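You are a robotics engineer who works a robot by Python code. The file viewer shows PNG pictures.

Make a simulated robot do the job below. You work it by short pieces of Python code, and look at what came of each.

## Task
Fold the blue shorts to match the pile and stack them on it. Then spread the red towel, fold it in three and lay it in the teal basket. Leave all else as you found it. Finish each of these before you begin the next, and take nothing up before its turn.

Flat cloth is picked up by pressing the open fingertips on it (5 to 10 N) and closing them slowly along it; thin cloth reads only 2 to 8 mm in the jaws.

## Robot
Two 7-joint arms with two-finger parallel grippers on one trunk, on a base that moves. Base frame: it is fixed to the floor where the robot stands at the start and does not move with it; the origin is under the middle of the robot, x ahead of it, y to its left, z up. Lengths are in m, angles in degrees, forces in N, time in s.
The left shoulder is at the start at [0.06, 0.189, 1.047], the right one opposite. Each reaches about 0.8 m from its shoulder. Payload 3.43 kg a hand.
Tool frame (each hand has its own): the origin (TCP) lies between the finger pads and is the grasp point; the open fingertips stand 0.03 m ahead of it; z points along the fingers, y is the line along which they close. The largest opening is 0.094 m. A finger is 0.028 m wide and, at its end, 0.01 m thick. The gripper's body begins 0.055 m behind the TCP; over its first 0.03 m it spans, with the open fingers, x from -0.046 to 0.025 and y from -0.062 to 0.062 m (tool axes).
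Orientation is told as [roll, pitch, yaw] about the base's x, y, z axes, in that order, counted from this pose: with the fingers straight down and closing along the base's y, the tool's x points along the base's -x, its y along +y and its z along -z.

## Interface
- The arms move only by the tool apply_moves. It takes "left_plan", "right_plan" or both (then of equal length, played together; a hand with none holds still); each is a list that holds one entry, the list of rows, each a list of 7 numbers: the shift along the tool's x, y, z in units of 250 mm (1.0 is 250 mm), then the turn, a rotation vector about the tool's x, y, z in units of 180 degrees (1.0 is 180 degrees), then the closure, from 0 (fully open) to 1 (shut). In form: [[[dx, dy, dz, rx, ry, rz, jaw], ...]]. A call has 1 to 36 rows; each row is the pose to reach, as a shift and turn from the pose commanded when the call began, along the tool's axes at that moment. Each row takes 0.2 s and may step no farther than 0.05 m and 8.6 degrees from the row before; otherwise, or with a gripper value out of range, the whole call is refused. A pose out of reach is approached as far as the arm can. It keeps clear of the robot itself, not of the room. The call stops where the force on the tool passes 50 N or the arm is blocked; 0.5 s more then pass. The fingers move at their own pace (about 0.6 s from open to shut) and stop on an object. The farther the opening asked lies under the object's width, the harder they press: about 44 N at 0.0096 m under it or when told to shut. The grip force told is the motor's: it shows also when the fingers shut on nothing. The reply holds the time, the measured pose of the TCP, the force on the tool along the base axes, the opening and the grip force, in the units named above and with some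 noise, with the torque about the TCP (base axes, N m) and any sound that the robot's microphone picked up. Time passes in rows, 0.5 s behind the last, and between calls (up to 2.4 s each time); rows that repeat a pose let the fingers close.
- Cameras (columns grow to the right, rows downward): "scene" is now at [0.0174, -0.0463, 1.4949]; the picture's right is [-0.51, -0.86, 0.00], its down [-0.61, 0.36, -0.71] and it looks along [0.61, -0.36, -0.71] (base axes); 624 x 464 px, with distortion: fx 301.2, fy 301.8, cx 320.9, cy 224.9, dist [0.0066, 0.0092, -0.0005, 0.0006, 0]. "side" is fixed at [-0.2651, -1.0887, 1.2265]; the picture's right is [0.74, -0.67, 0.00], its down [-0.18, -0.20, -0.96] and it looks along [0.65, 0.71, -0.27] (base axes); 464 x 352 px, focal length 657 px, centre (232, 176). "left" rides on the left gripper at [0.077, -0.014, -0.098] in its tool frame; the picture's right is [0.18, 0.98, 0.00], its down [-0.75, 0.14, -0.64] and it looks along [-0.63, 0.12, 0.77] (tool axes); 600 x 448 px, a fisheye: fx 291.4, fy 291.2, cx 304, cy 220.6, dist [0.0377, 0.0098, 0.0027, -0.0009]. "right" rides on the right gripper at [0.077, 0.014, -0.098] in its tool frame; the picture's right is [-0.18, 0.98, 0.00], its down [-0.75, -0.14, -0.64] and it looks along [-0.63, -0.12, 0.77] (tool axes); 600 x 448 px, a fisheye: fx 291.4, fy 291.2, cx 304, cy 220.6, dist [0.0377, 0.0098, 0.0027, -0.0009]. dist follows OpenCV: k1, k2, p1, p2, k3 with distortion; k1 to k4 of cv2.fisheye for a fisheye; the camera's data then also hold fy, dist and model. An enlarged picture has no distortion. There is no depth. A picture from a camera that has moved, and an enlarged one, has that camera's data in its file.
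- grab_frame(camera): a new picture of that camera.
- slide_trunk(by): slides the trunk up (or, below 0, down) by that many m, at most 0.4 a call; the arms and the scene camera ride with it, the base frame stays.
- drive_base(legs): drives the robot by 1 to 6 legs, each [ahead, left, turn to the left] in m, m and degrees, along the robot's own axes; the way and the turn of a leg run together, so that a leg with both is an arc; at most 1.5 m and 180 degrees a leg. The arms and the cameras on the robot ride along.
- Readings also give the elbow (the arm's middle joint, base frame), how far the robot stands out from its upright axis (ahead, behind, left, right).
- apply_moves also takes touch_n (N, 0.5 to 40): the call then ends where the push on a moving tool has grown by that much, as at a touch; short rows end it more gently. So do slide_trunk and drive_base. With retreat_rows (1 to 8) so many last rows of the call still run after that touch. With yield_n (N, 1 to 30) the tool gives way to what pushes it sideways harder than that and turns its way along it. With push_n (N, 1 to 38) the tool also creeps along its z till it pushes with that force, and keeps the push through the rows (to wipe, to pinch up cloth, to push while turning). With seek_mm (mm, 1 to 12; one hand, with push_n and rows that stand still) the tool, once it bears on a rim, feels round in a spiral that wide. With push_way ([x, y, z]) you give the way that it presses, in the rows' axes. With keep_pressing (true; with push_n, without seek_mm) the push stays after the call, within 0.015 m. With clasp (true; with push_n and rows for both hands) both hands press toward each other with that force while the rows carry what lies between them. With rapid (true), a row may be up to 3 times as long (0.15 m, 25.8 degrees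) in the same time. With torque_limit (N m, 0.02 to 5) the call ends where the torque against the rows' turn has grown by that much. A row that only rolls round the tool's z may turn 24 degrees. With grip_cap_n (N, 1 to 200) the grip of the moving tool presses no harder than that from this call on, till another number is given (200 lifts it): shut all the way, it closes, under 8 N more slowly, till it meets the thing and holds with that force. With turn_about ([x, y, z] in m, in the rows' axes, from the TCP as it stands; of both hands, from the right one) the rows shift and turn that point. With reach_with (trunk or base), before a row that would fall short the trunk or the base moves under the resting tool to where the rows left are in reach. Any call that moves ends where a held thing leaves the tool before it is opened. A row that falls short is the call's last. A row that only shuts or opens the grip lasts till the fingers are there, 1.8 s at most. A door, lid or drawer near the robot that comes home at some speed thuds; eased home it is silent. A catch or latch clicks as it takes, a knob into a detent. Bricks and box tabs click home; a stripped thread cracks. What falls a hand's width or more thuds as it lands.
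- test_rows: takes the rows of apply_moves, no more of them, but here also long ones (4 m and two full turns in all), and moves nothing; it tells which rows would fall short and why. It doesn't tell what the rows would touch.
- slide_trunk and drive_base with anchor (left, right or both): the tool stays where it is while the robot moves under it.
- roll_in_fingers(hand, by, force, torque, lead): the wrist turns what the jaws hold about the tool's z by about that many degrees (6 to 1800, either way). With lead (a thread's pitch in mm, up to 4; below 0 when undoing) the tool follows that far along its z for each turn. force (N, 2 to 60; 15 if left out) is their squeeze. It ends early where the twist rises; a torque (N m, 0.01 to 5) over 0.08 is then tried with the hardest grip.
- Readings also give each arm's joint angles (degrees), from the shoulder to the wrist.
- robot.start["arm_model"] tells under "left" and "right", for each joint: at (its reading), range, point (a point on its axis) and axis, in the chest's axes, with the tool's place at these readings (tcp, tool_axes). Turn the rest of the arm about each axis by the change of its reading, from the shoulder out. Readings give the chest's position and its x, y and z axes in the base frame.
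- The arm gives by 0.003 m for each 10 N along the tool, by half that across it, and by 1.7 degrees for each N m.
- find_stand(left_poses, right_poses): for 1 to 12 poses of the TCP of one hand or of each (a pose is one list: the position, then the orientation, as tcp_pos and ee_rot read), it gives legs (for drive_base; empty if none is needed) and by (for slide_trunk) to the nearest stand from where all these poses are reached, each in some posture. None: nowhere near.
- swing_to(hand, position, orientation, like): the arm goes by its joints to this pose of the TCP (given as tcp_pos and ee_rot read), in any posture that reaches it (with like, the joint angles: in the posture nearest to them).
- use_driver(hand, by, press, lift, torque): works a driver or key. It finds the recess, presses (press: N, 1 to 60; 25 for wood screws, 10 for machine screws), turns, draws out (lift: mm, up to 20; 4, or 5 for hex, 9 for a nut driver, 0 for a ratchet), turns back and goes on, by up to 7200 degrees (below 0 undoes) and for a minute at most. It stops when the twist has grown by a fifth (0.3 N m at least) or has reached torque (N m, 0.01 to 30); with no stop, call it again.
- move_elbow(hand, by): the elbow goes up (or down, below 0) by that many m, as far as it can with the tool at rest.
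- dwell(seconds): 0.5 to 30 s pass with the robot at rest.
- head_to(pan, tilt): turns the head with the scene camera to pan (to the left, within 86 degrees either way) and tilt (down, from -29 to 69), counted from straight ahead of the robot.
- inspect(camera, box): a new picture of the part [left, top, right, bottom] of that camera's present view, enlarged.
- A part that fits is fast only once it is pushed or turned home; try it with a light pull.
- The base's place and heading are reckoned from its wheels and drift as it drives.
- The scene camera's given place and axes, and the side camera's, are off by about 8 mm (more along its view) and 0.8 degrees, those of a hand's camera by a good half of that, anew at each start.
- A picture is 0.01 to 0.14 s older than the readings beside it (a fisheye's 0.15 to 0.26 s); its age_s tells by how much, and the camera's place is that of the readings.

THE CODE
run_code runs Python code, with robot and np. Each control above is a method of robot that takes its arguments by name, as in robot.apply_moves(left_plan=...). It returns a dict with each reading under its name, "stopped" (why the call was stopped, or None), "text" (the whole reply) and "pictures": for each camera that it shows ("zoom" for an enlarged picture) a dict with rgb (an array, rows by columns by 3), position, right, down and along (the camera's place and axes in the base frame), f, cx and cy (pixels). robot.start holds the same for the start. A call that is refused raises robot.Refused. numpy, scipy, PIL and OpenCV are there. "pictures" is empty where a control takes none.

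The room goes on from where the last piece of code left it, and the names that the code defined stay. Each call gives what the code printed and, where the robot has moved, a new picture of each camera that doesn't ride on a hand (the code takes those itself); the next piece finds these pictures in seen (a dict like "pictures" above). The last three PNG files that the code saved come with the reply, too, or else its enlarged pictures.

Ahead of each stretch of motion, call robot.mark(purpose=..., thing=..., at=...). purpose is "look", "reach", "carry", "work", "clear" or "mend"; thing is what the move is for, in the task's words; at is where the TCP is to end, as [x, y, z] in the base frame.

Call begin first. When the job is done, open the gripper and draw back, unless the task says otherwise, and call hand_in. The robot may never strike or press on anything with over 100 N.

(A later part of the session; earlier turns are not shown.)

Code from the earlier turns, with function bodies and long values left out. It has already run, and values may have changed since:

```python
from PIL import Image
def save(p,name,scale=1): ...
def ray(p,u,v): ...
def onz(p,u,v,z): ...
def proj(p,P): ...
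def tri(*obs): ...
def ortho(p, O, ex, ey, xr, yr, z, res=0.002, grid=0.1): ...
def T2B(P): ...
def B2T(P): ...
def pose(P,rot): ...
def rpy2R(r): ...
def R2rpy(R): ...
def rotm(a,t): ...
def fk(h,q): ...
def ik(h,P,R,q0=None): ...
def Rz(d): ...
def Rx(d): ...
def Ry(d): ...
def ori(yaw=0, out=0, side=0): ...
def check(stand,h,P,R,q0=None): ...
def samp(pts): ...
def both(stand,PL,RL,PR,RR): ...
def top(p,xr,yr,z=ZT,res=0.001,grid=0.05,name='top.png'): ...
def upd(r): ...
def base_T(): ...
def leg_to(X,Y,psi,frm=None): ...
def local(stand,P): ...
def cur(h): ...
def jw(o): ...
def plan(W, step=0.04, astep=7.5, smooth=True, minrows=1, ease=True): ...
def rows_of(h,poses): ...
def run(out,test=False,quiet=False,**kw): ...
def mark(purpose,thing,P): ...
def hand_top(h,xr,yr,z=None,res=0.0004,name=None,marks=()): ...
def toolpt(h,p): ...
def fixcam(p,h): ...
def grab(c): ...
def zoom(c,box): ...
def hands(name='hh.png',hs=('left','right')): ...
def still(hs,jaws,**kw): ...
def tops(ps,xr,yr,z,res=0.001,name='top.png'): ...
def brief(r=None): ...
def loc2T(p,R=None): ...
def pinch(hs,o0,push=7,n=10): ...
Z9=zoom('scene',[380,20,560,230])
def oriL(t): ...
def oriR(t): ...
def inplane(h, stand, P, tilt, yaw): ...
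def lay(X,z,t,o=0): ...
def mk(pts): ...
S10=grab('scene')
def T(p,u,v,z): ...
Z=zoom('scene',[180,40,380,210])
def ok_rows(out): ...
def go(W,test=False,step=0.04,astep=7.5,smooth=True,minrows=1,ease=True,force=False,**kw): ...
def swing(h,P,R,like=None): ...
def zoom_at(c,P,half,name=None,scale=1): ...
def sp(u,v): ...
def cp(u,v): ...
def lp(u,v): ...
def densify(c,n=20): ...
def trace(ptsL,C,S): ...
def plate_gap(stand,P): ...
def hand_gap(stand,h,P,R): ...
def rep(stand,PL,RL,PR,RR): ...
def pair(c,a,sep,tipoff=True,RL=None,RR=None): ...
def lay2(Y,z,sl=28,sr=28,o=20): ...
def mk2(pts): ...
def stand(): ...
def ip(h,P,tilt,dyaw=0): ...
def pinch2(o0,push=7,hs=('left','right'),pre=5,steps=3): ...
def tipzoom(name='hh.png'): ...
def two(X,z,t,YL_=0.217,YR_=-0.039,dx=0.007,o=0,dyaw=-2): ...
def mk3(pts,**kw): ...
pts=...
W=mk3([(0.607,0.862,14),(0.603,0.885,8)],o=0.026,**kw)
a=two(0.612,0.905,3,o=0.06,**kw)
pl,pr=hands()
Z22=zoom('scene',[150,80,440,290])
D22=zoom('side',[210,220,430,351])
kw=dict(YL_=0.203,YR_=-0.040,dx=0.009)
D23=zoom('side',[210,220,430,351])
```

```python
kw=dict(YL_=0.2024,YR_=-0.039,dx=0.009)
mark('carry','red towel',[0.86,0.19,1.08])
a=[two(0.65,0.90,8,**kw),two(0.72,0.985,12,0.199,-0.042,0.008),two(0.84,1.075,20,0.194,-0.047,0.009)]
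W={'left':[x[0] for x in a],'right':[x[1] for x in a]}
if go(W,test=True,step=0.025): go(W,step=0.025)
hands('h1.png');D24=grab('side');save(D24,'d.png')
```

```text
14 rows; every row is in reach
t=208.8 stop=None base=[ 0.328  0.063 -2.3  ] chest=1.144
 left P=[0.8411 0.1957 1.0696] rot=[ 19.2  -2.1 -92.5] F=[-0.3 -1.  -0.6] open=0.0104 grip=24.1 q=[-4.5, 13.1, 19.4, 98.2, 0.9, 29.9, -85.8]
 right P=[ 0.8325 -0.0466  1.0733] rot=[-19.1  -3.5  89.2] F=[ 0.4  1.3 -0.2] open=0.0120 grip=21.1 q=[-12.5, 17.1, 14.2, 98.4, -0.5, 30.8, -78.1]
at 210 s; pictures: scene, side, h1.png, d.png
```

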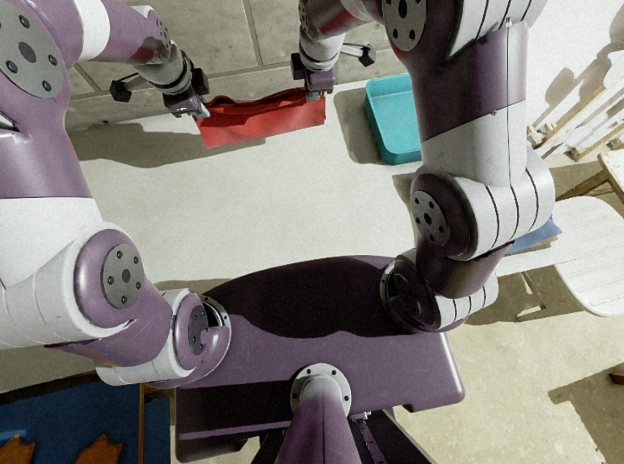

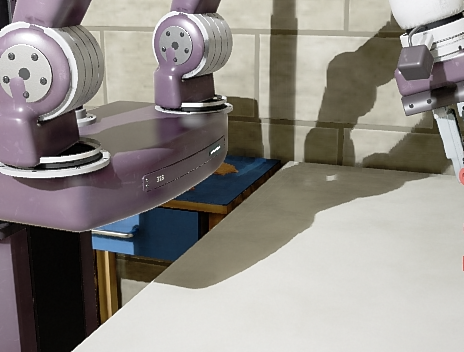

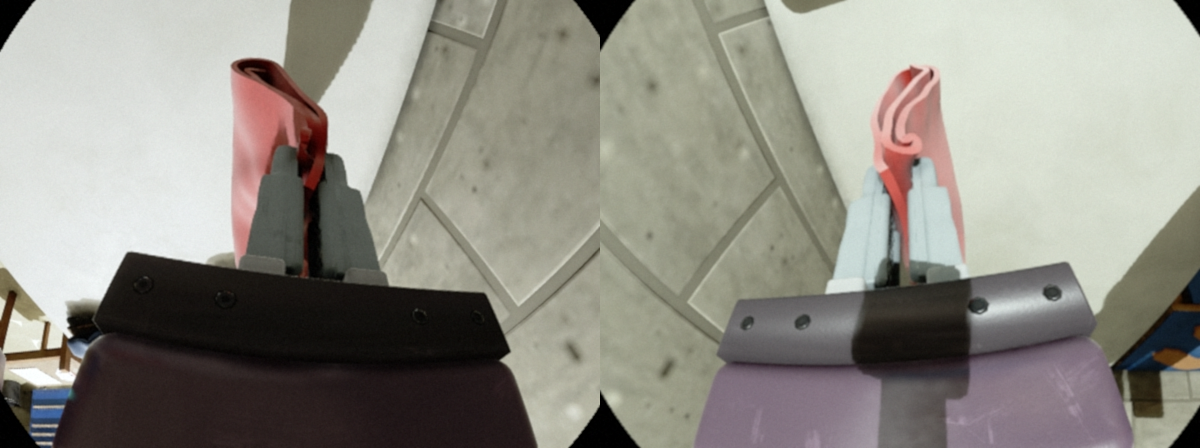

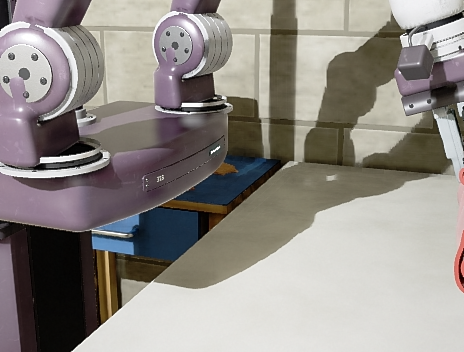

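```python
print('leg',T(S10,338,256,0),T(S10,347,190,0.76))
mark('carry','red towel',[0.83,-0.18,1.07])
upd(robot.drive_base(legs=[leg_to(0.32,-0.335,0)]));brief()
pl,pr=hands();S25=grab('scene')
tops([pl,S25,pr],(0.62,1.1),(-0.68,-0.16),0.88,name='top.png');tops([pl,S25,pr],(0.62,1.1),(-0.68,-0.16),0.806,name='top2.png')
```

```text
leg [ 0.357 -0.615  0.   ] [ 0.357 -0.601  0.76 ]
t=212.5 stop=None base=[ 0.317 -0.337  0.4  ] chest=1.144
 left P=[ 0.8244 -0.1796  1.0692] rot=[ 19.5  -1.8 -89.7] F=[ 0.1 -1.   0. ] open=0.0104 grip=24.2 q=[-4.8, 12.9, 19.6, 98.4, 0.0, 29.5, -85.0]
 right P=[ 0.8282 -0.4215  1.0732] rot=[-19.1  -3.4  92.1] F=[ 0.4  0.6 -0.1] open=0.0120 grip=21.4 q=[-12.6, 17.1, 14.3, 98.4, -0.6, 30.8, -78.0]
at 213 s; pictures: scene, side, hh.png, top.png, top2.png
```

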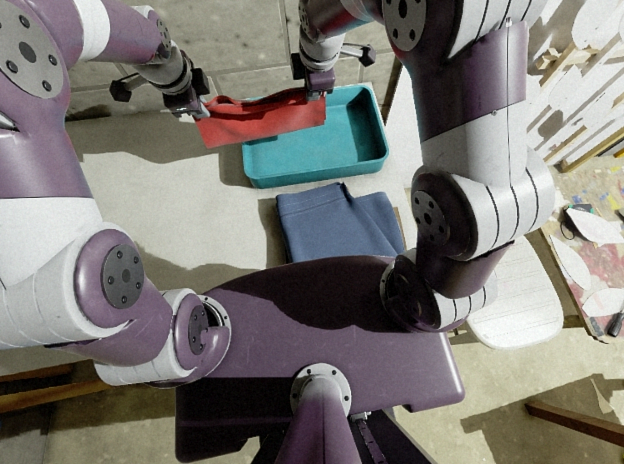

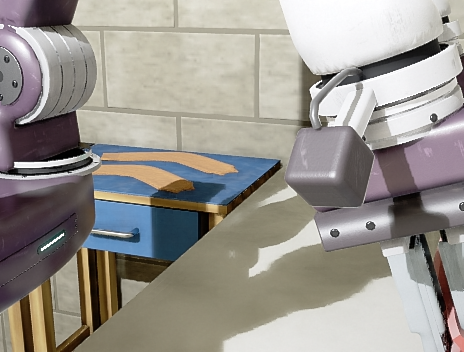

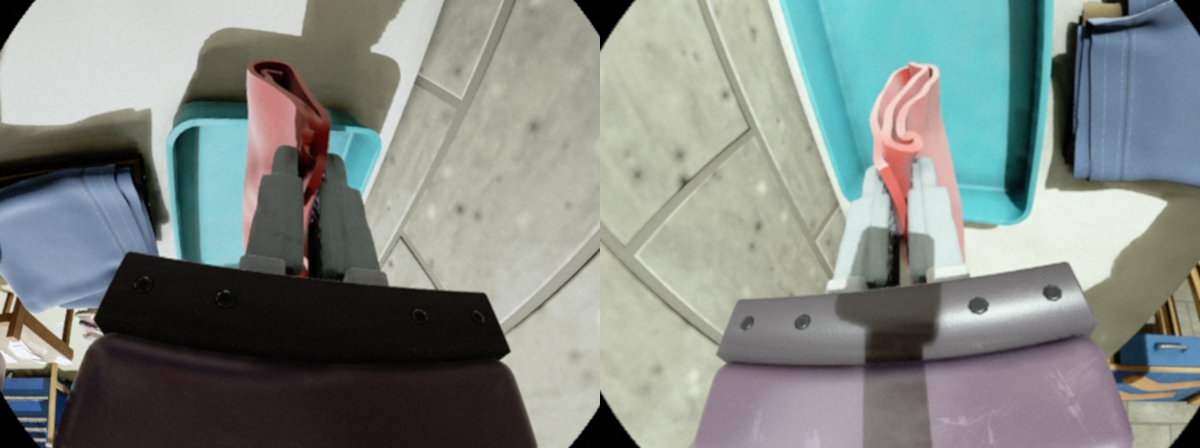

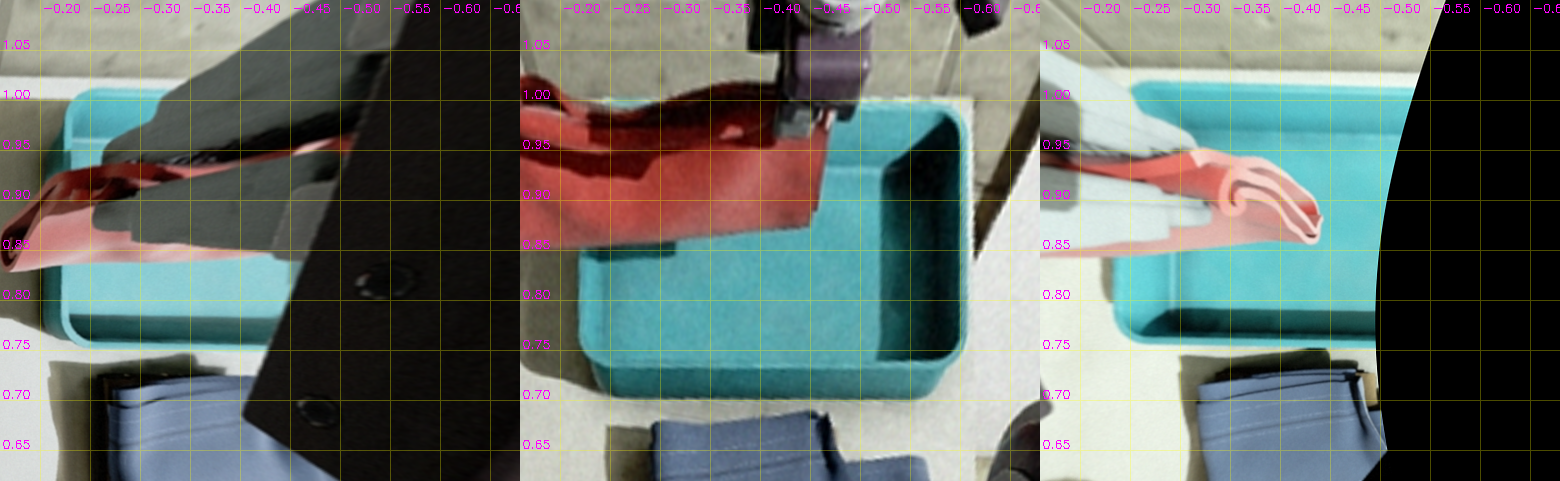

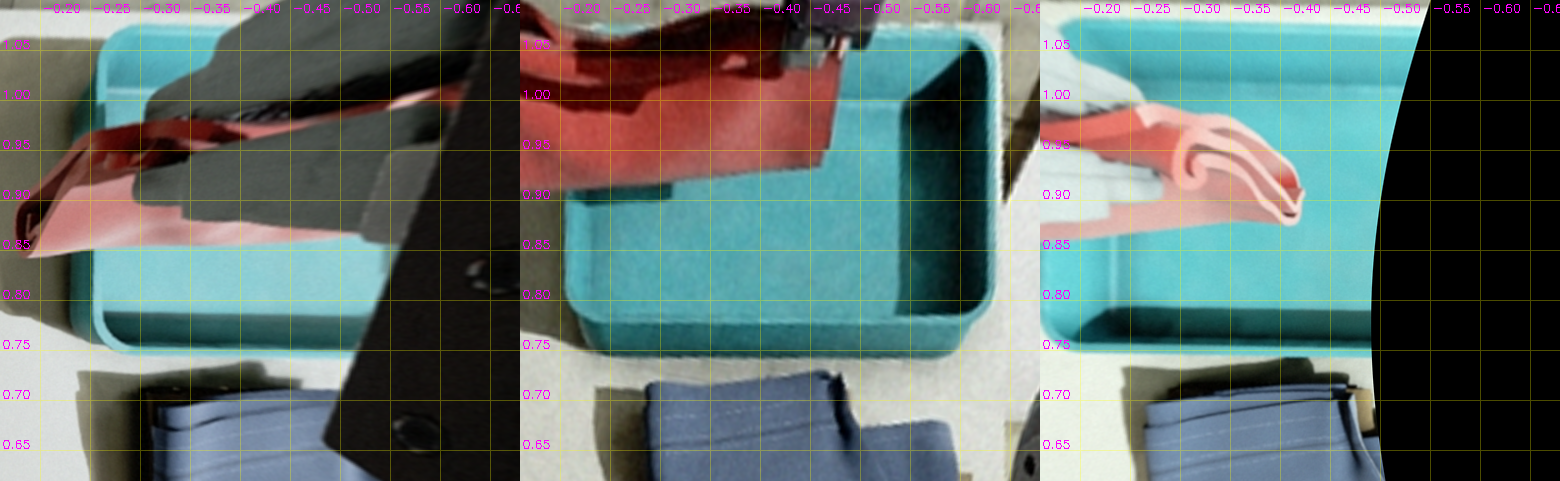

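```python
kw=dict(YL_=-0.297,YR_=-0.539,dx=0.0,dyaw=0)
mark('carry','red towel',[0.842,-0.297,0.863])
a=[two(0.89,1.07,22,-0.275,-0.517,0.0,dyaw=0),two(0.945,1.02,24,**kw),two(0.952,0.975,24,**kw),two(0.925,0.942,23,**kw),two(0.88,0.898,20,**kw),two(0.842,0.863,17,**kw)]
W={'left':[x[0] for x in a],'right':[x[1] for x in a]}
if go(W,test=True,step=0.018): go(W,step=0.018)
pl,pr=hands();Z26=zoom('scene',[225,65,405,215]);save(Z26,'z.png',1.3)
```

```text
26 rows; every row is in reach
t=218.8 stop=None base=[ 0.317 -0.337  0.4  ] chest=1.144
 left P=[ 0.8421 -0.2988  0.8631] rot=[ 16.5  -4.8 -91.6] F=[ 0.1 -0.9 -0.2] open=0.0104 grip=23.9 q=[-18.6, 42.3, 27.9, 81.8, -1.1, 10.6, -71.8]
 right P=[ 0.8418 -0.5408  0.8657] rot=[-16.9   0.5  89.9] F=[ 0.4  1.2 -0.1] open=0.0110 grip=22.1 q=[2.4, 40.0, 26.2, 90.6, 0.3, 6.1, -92.2]
at 219 s; pictures: scene, side, hh.png, z.png
```

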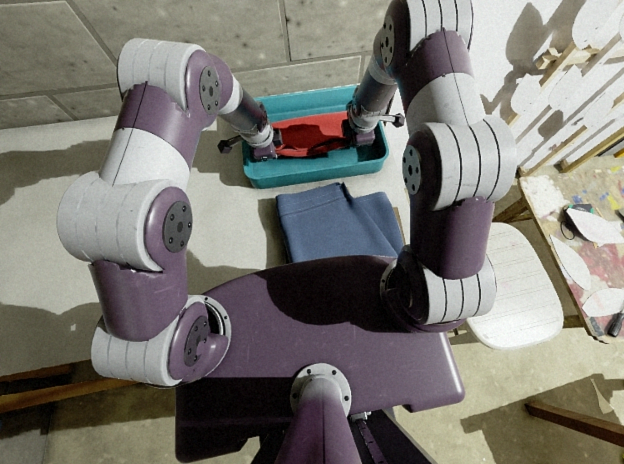

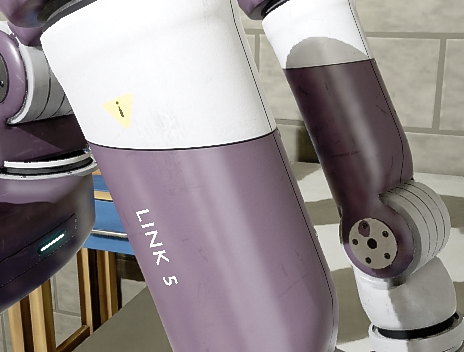

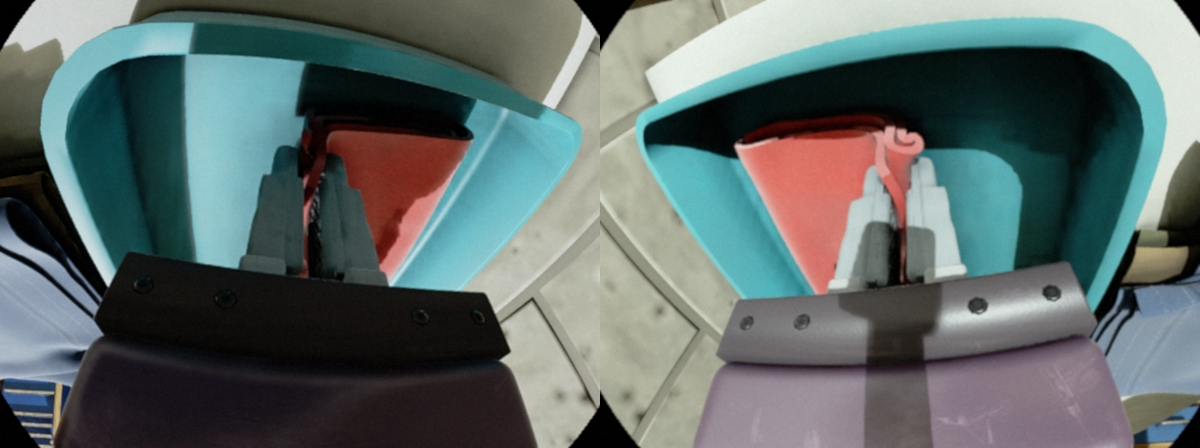

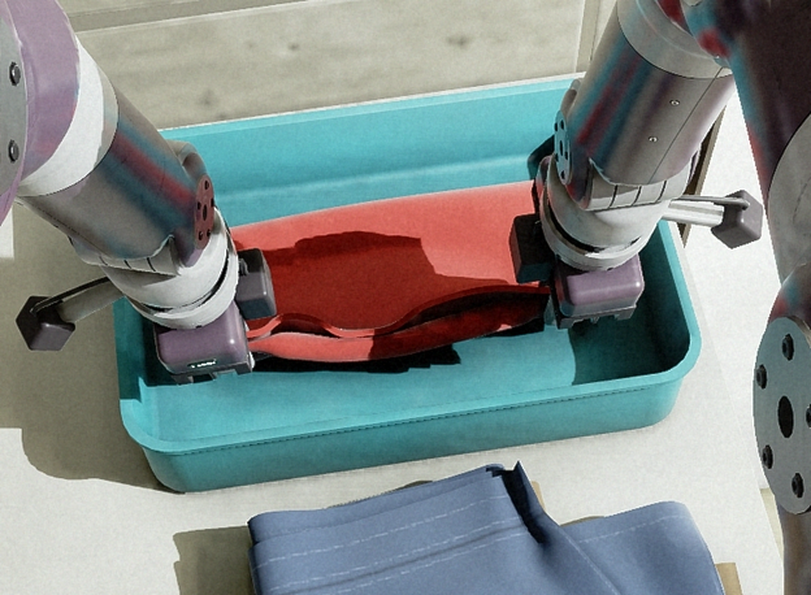

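```python
kw=dict(YL_=-0.298,YR_=-0.540,dx=0.0,dyaw=0)
mark('clear','red towel',[0.822,-0.298,0.93])
still(('left','right'),[jw(0.038)])
a=[two(0.824,0.874,10,o=0.036,**kw),two(0.820,0.90,6,o=0.034,**kw),two(0.822,0.93,5,o=0.036,**kw)]
W={'left':[x[0] for x in a],'right':[x[1] for x in a]}
if go(W,test=True,step=0.012): go(W,step=0.012)
pl,pr=hands();Z26=zoom('scene',[225,65,405,215]);save(Z26,'z.png',1.3)
a=zoom('left',[220,50,500,290]);b=zoom('right',[100,50,380,290])
Image.fromarray(np.hstack([a['rgb'],b['rgb']]).astype(np.uint8)).save('h1.png')
```

```text
t=220.0 stop=None base=[ 0.317 -0.337  0.4  ] chest=1.144
 left P=[ 0.8424 -0.2993  0.8632] rot=[ 16.4  -4.8 -91.6] F=[-0.3 -0.9  0.2] open=0.0384 grip=0.0 q=[-18.6, 42.4, 27.8, 81.7, -1.1, 10.9, -71.7]
 right P=[ 0.842  -0.5403  0.8654] rot=[-16.8   0.4  89.8] F=[ 0.2  0.4 -0.2] open=0.0380 grip=0.1 q=[2.3, 40.1, 26.2, 90.5, 0.3, 6.3, -92.0]
7 rows; every row is in reach
t=222.6 stop=None base=[ 0.317 -0.337  0.4  ] chest=1.144
 left P=[ 0.8214 -0.2969  0.9297] rot=[  4.9  -1.5 -90. ] F=[-0.3 -0.5 -0.1] open=0.0353 grip=0.1 q=[-19.2, 37.3, 21.5, 82.2, -0.4, 33.8, -71.0]
 right P=[ 0.8215 -0.5394  0.933 ] rot=[-5.2 -0.1 89.9] F=[-0.   0.4 -0.3] open=0.0350 grip=0.1 q=[2.3, 34.1, 19.7, 91.5, 0.4, 29.3, -92.2]
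at 223 s; pictures: scene, side, hh.png, z.png, h1.png
```

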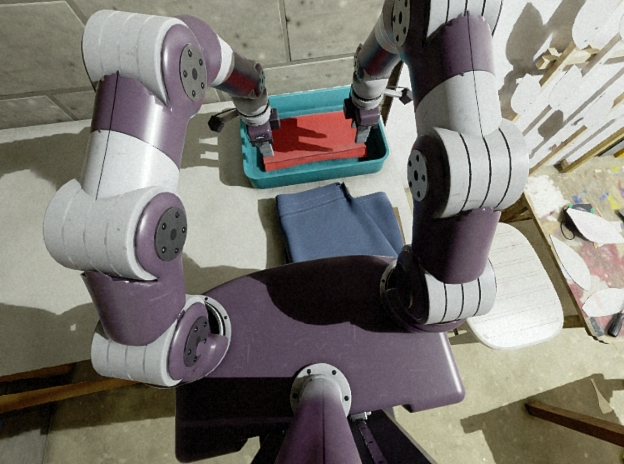

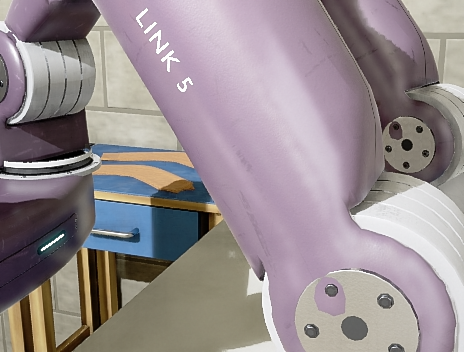

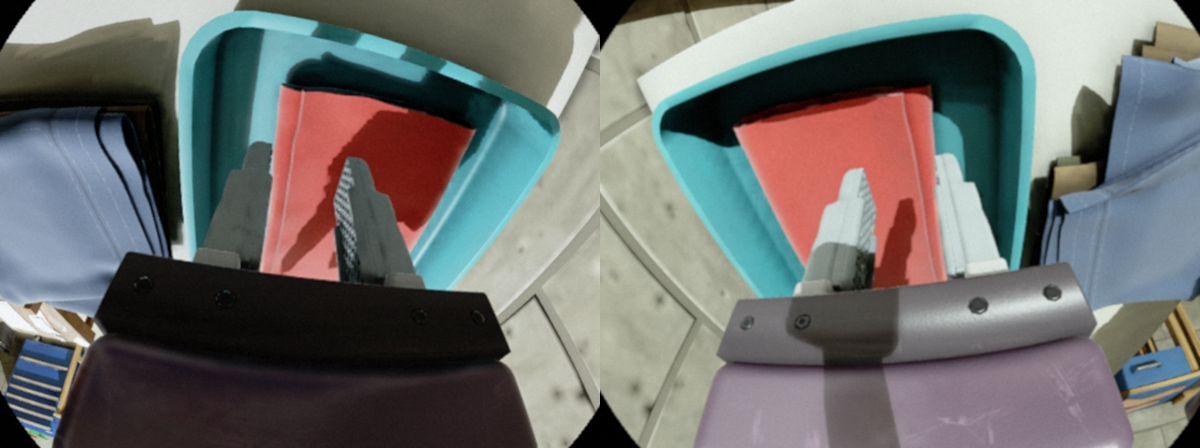

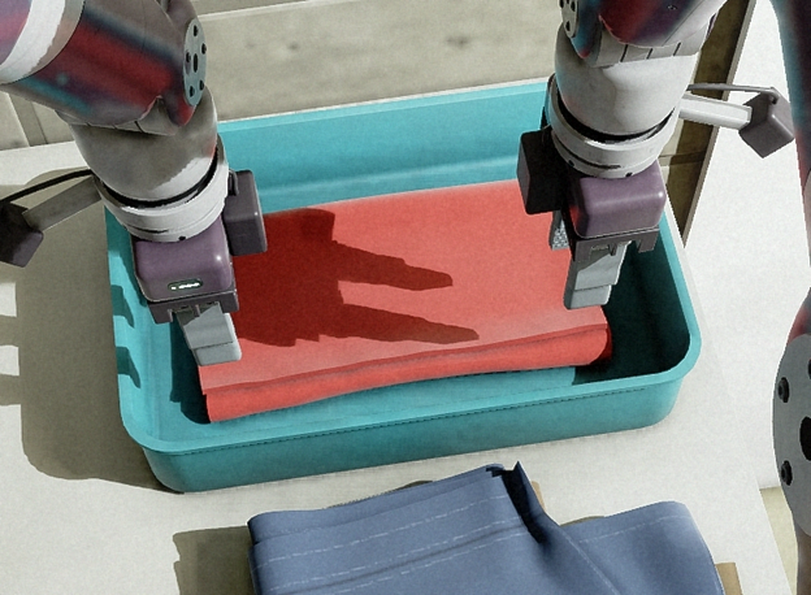

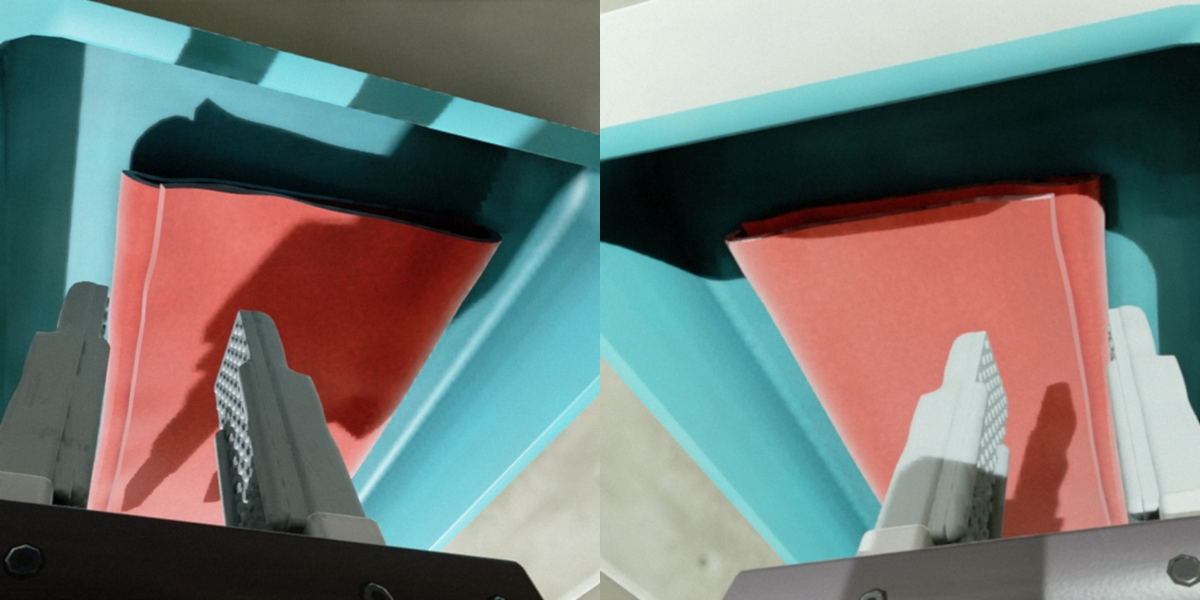

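```python
PL=loc2T([0.42,0.21,1.07]);PR=loc2T([0.42,-0.24,1.07])
mark('clear','red towel',PL)
W={'left':[([0.81,-0.28,0.99],ip('left',[0.81,-0.28,0.99],6),0.06),(PL,ip('left',PL,10),0.094)],'right':[([0.81,-0.545,0.99],ip('right',[0.81,-0.545,0.99],6),0.06),(PR,ip('right',PR,10),0.094)]}
if go(W,test=True): go(W)
upd(robot.drive_base(legs=[[-0.25,0,0]]));brief()
Z27=zoom('scene',[200,40,420,220]);save(Z27,'z.png',1.5)
pl,pr=hands();tops([Z27],(0.35,1.08),(-0.68,-0.18),0.84,0.0008)
```

```text
7 rows; every row is in reach
t=225.1 stop=None base=[ 0.317 -0.337  0.4  ] chest=1.144
 left P=[ 0.7364 -0.1232  1.0703] rot=[  9.6   0.6 -89.9] F=[-0.1 -0.5  0.1] open=0.0940 grip=0.1 q=[3.5, 2.5, 21.7, 109.2, 0.1, 37.0, -94.0]
 right P=[ 0.7384 -0.5736  1.0698] rot=[-9.9  1.5 90. ] F=[ 0.5  0.4 -0.1] open=0.0940 grip=0.0 q=[8.0, 4.9, 17.4, 111.9, -0.3, 35.7, -97.5]
t=227.0 stop=None base=[ 0.072 -0.343  0.6  ] chest=1.144
 left P=[ 0.4909 -0.1243  1.0689] rot=[  9.4   0.6 -89.7] F=[-0.3 -0.4  0. ] open=0.0940 grip=0.0 q=[3.5, 2.5, 21.7, 109.2, 0.1, 37.0, -93.9]
 right P=[ 0.4944 -0.5746  1.069 ] rot=[-9.8  1.5 90.2] F=[ 0.2  0.2 -0.2] open=0.0940 grip=0.0 q=[8.0, 4.9, 17.4, 111.9, -0.3, 35.7, -97.5]
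at 227 s; pictures: scene, side, z.png, hh.png, top.png
```

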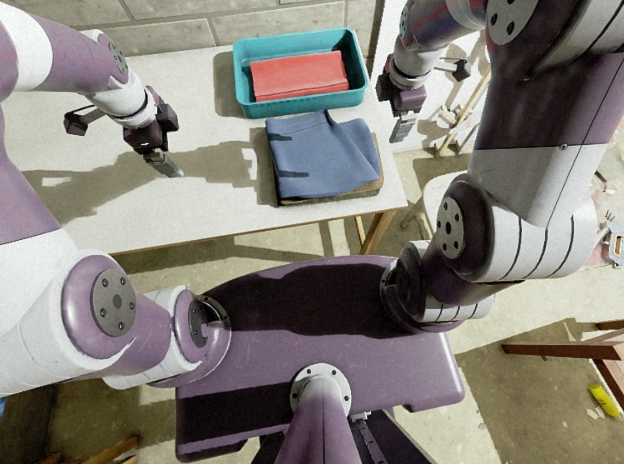

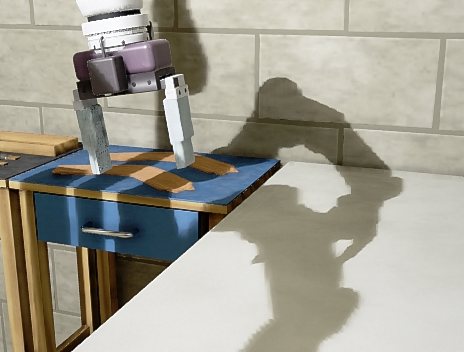

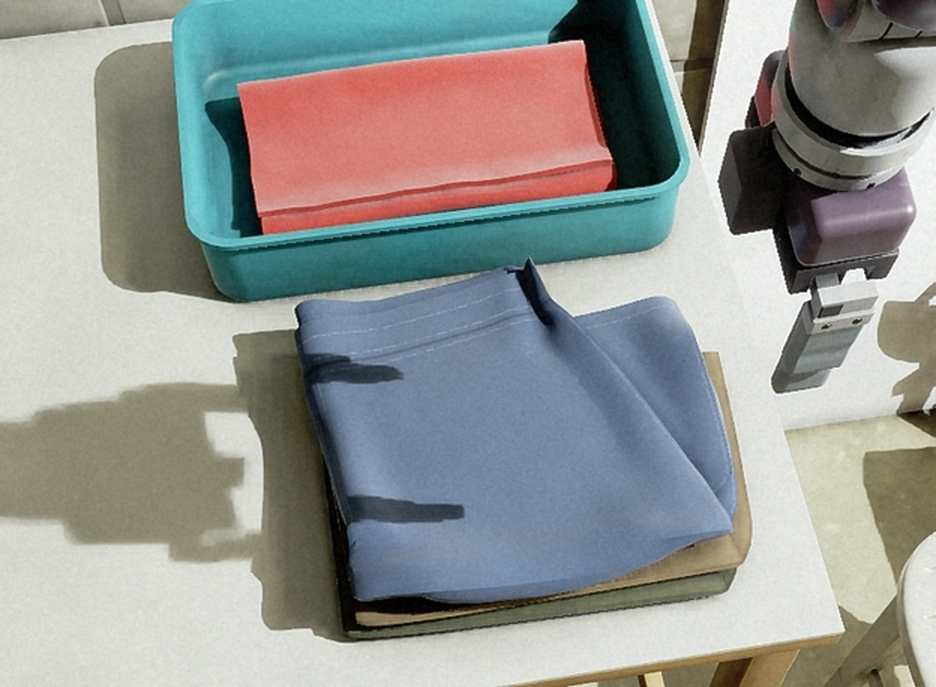

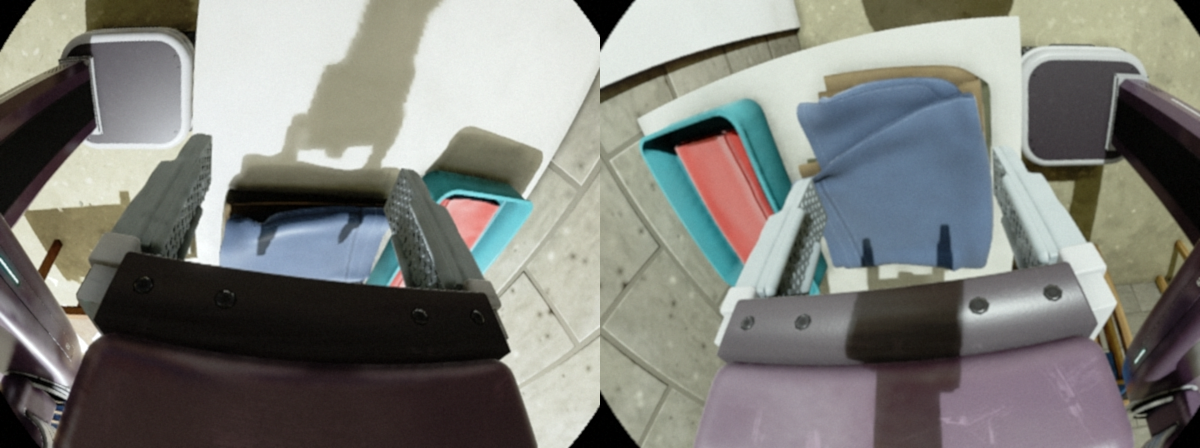

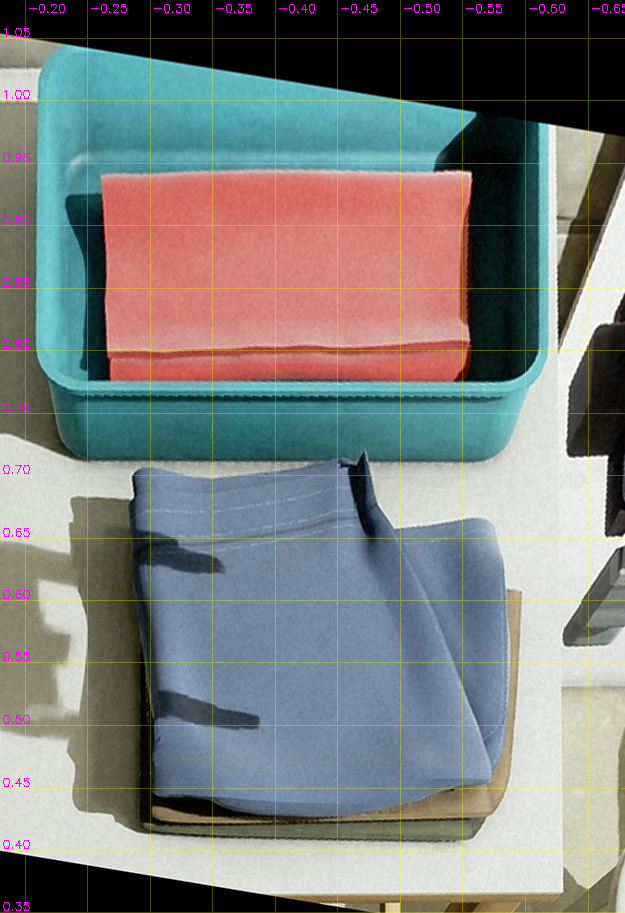

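Request:
hand_in()

```text
Handed in.
```

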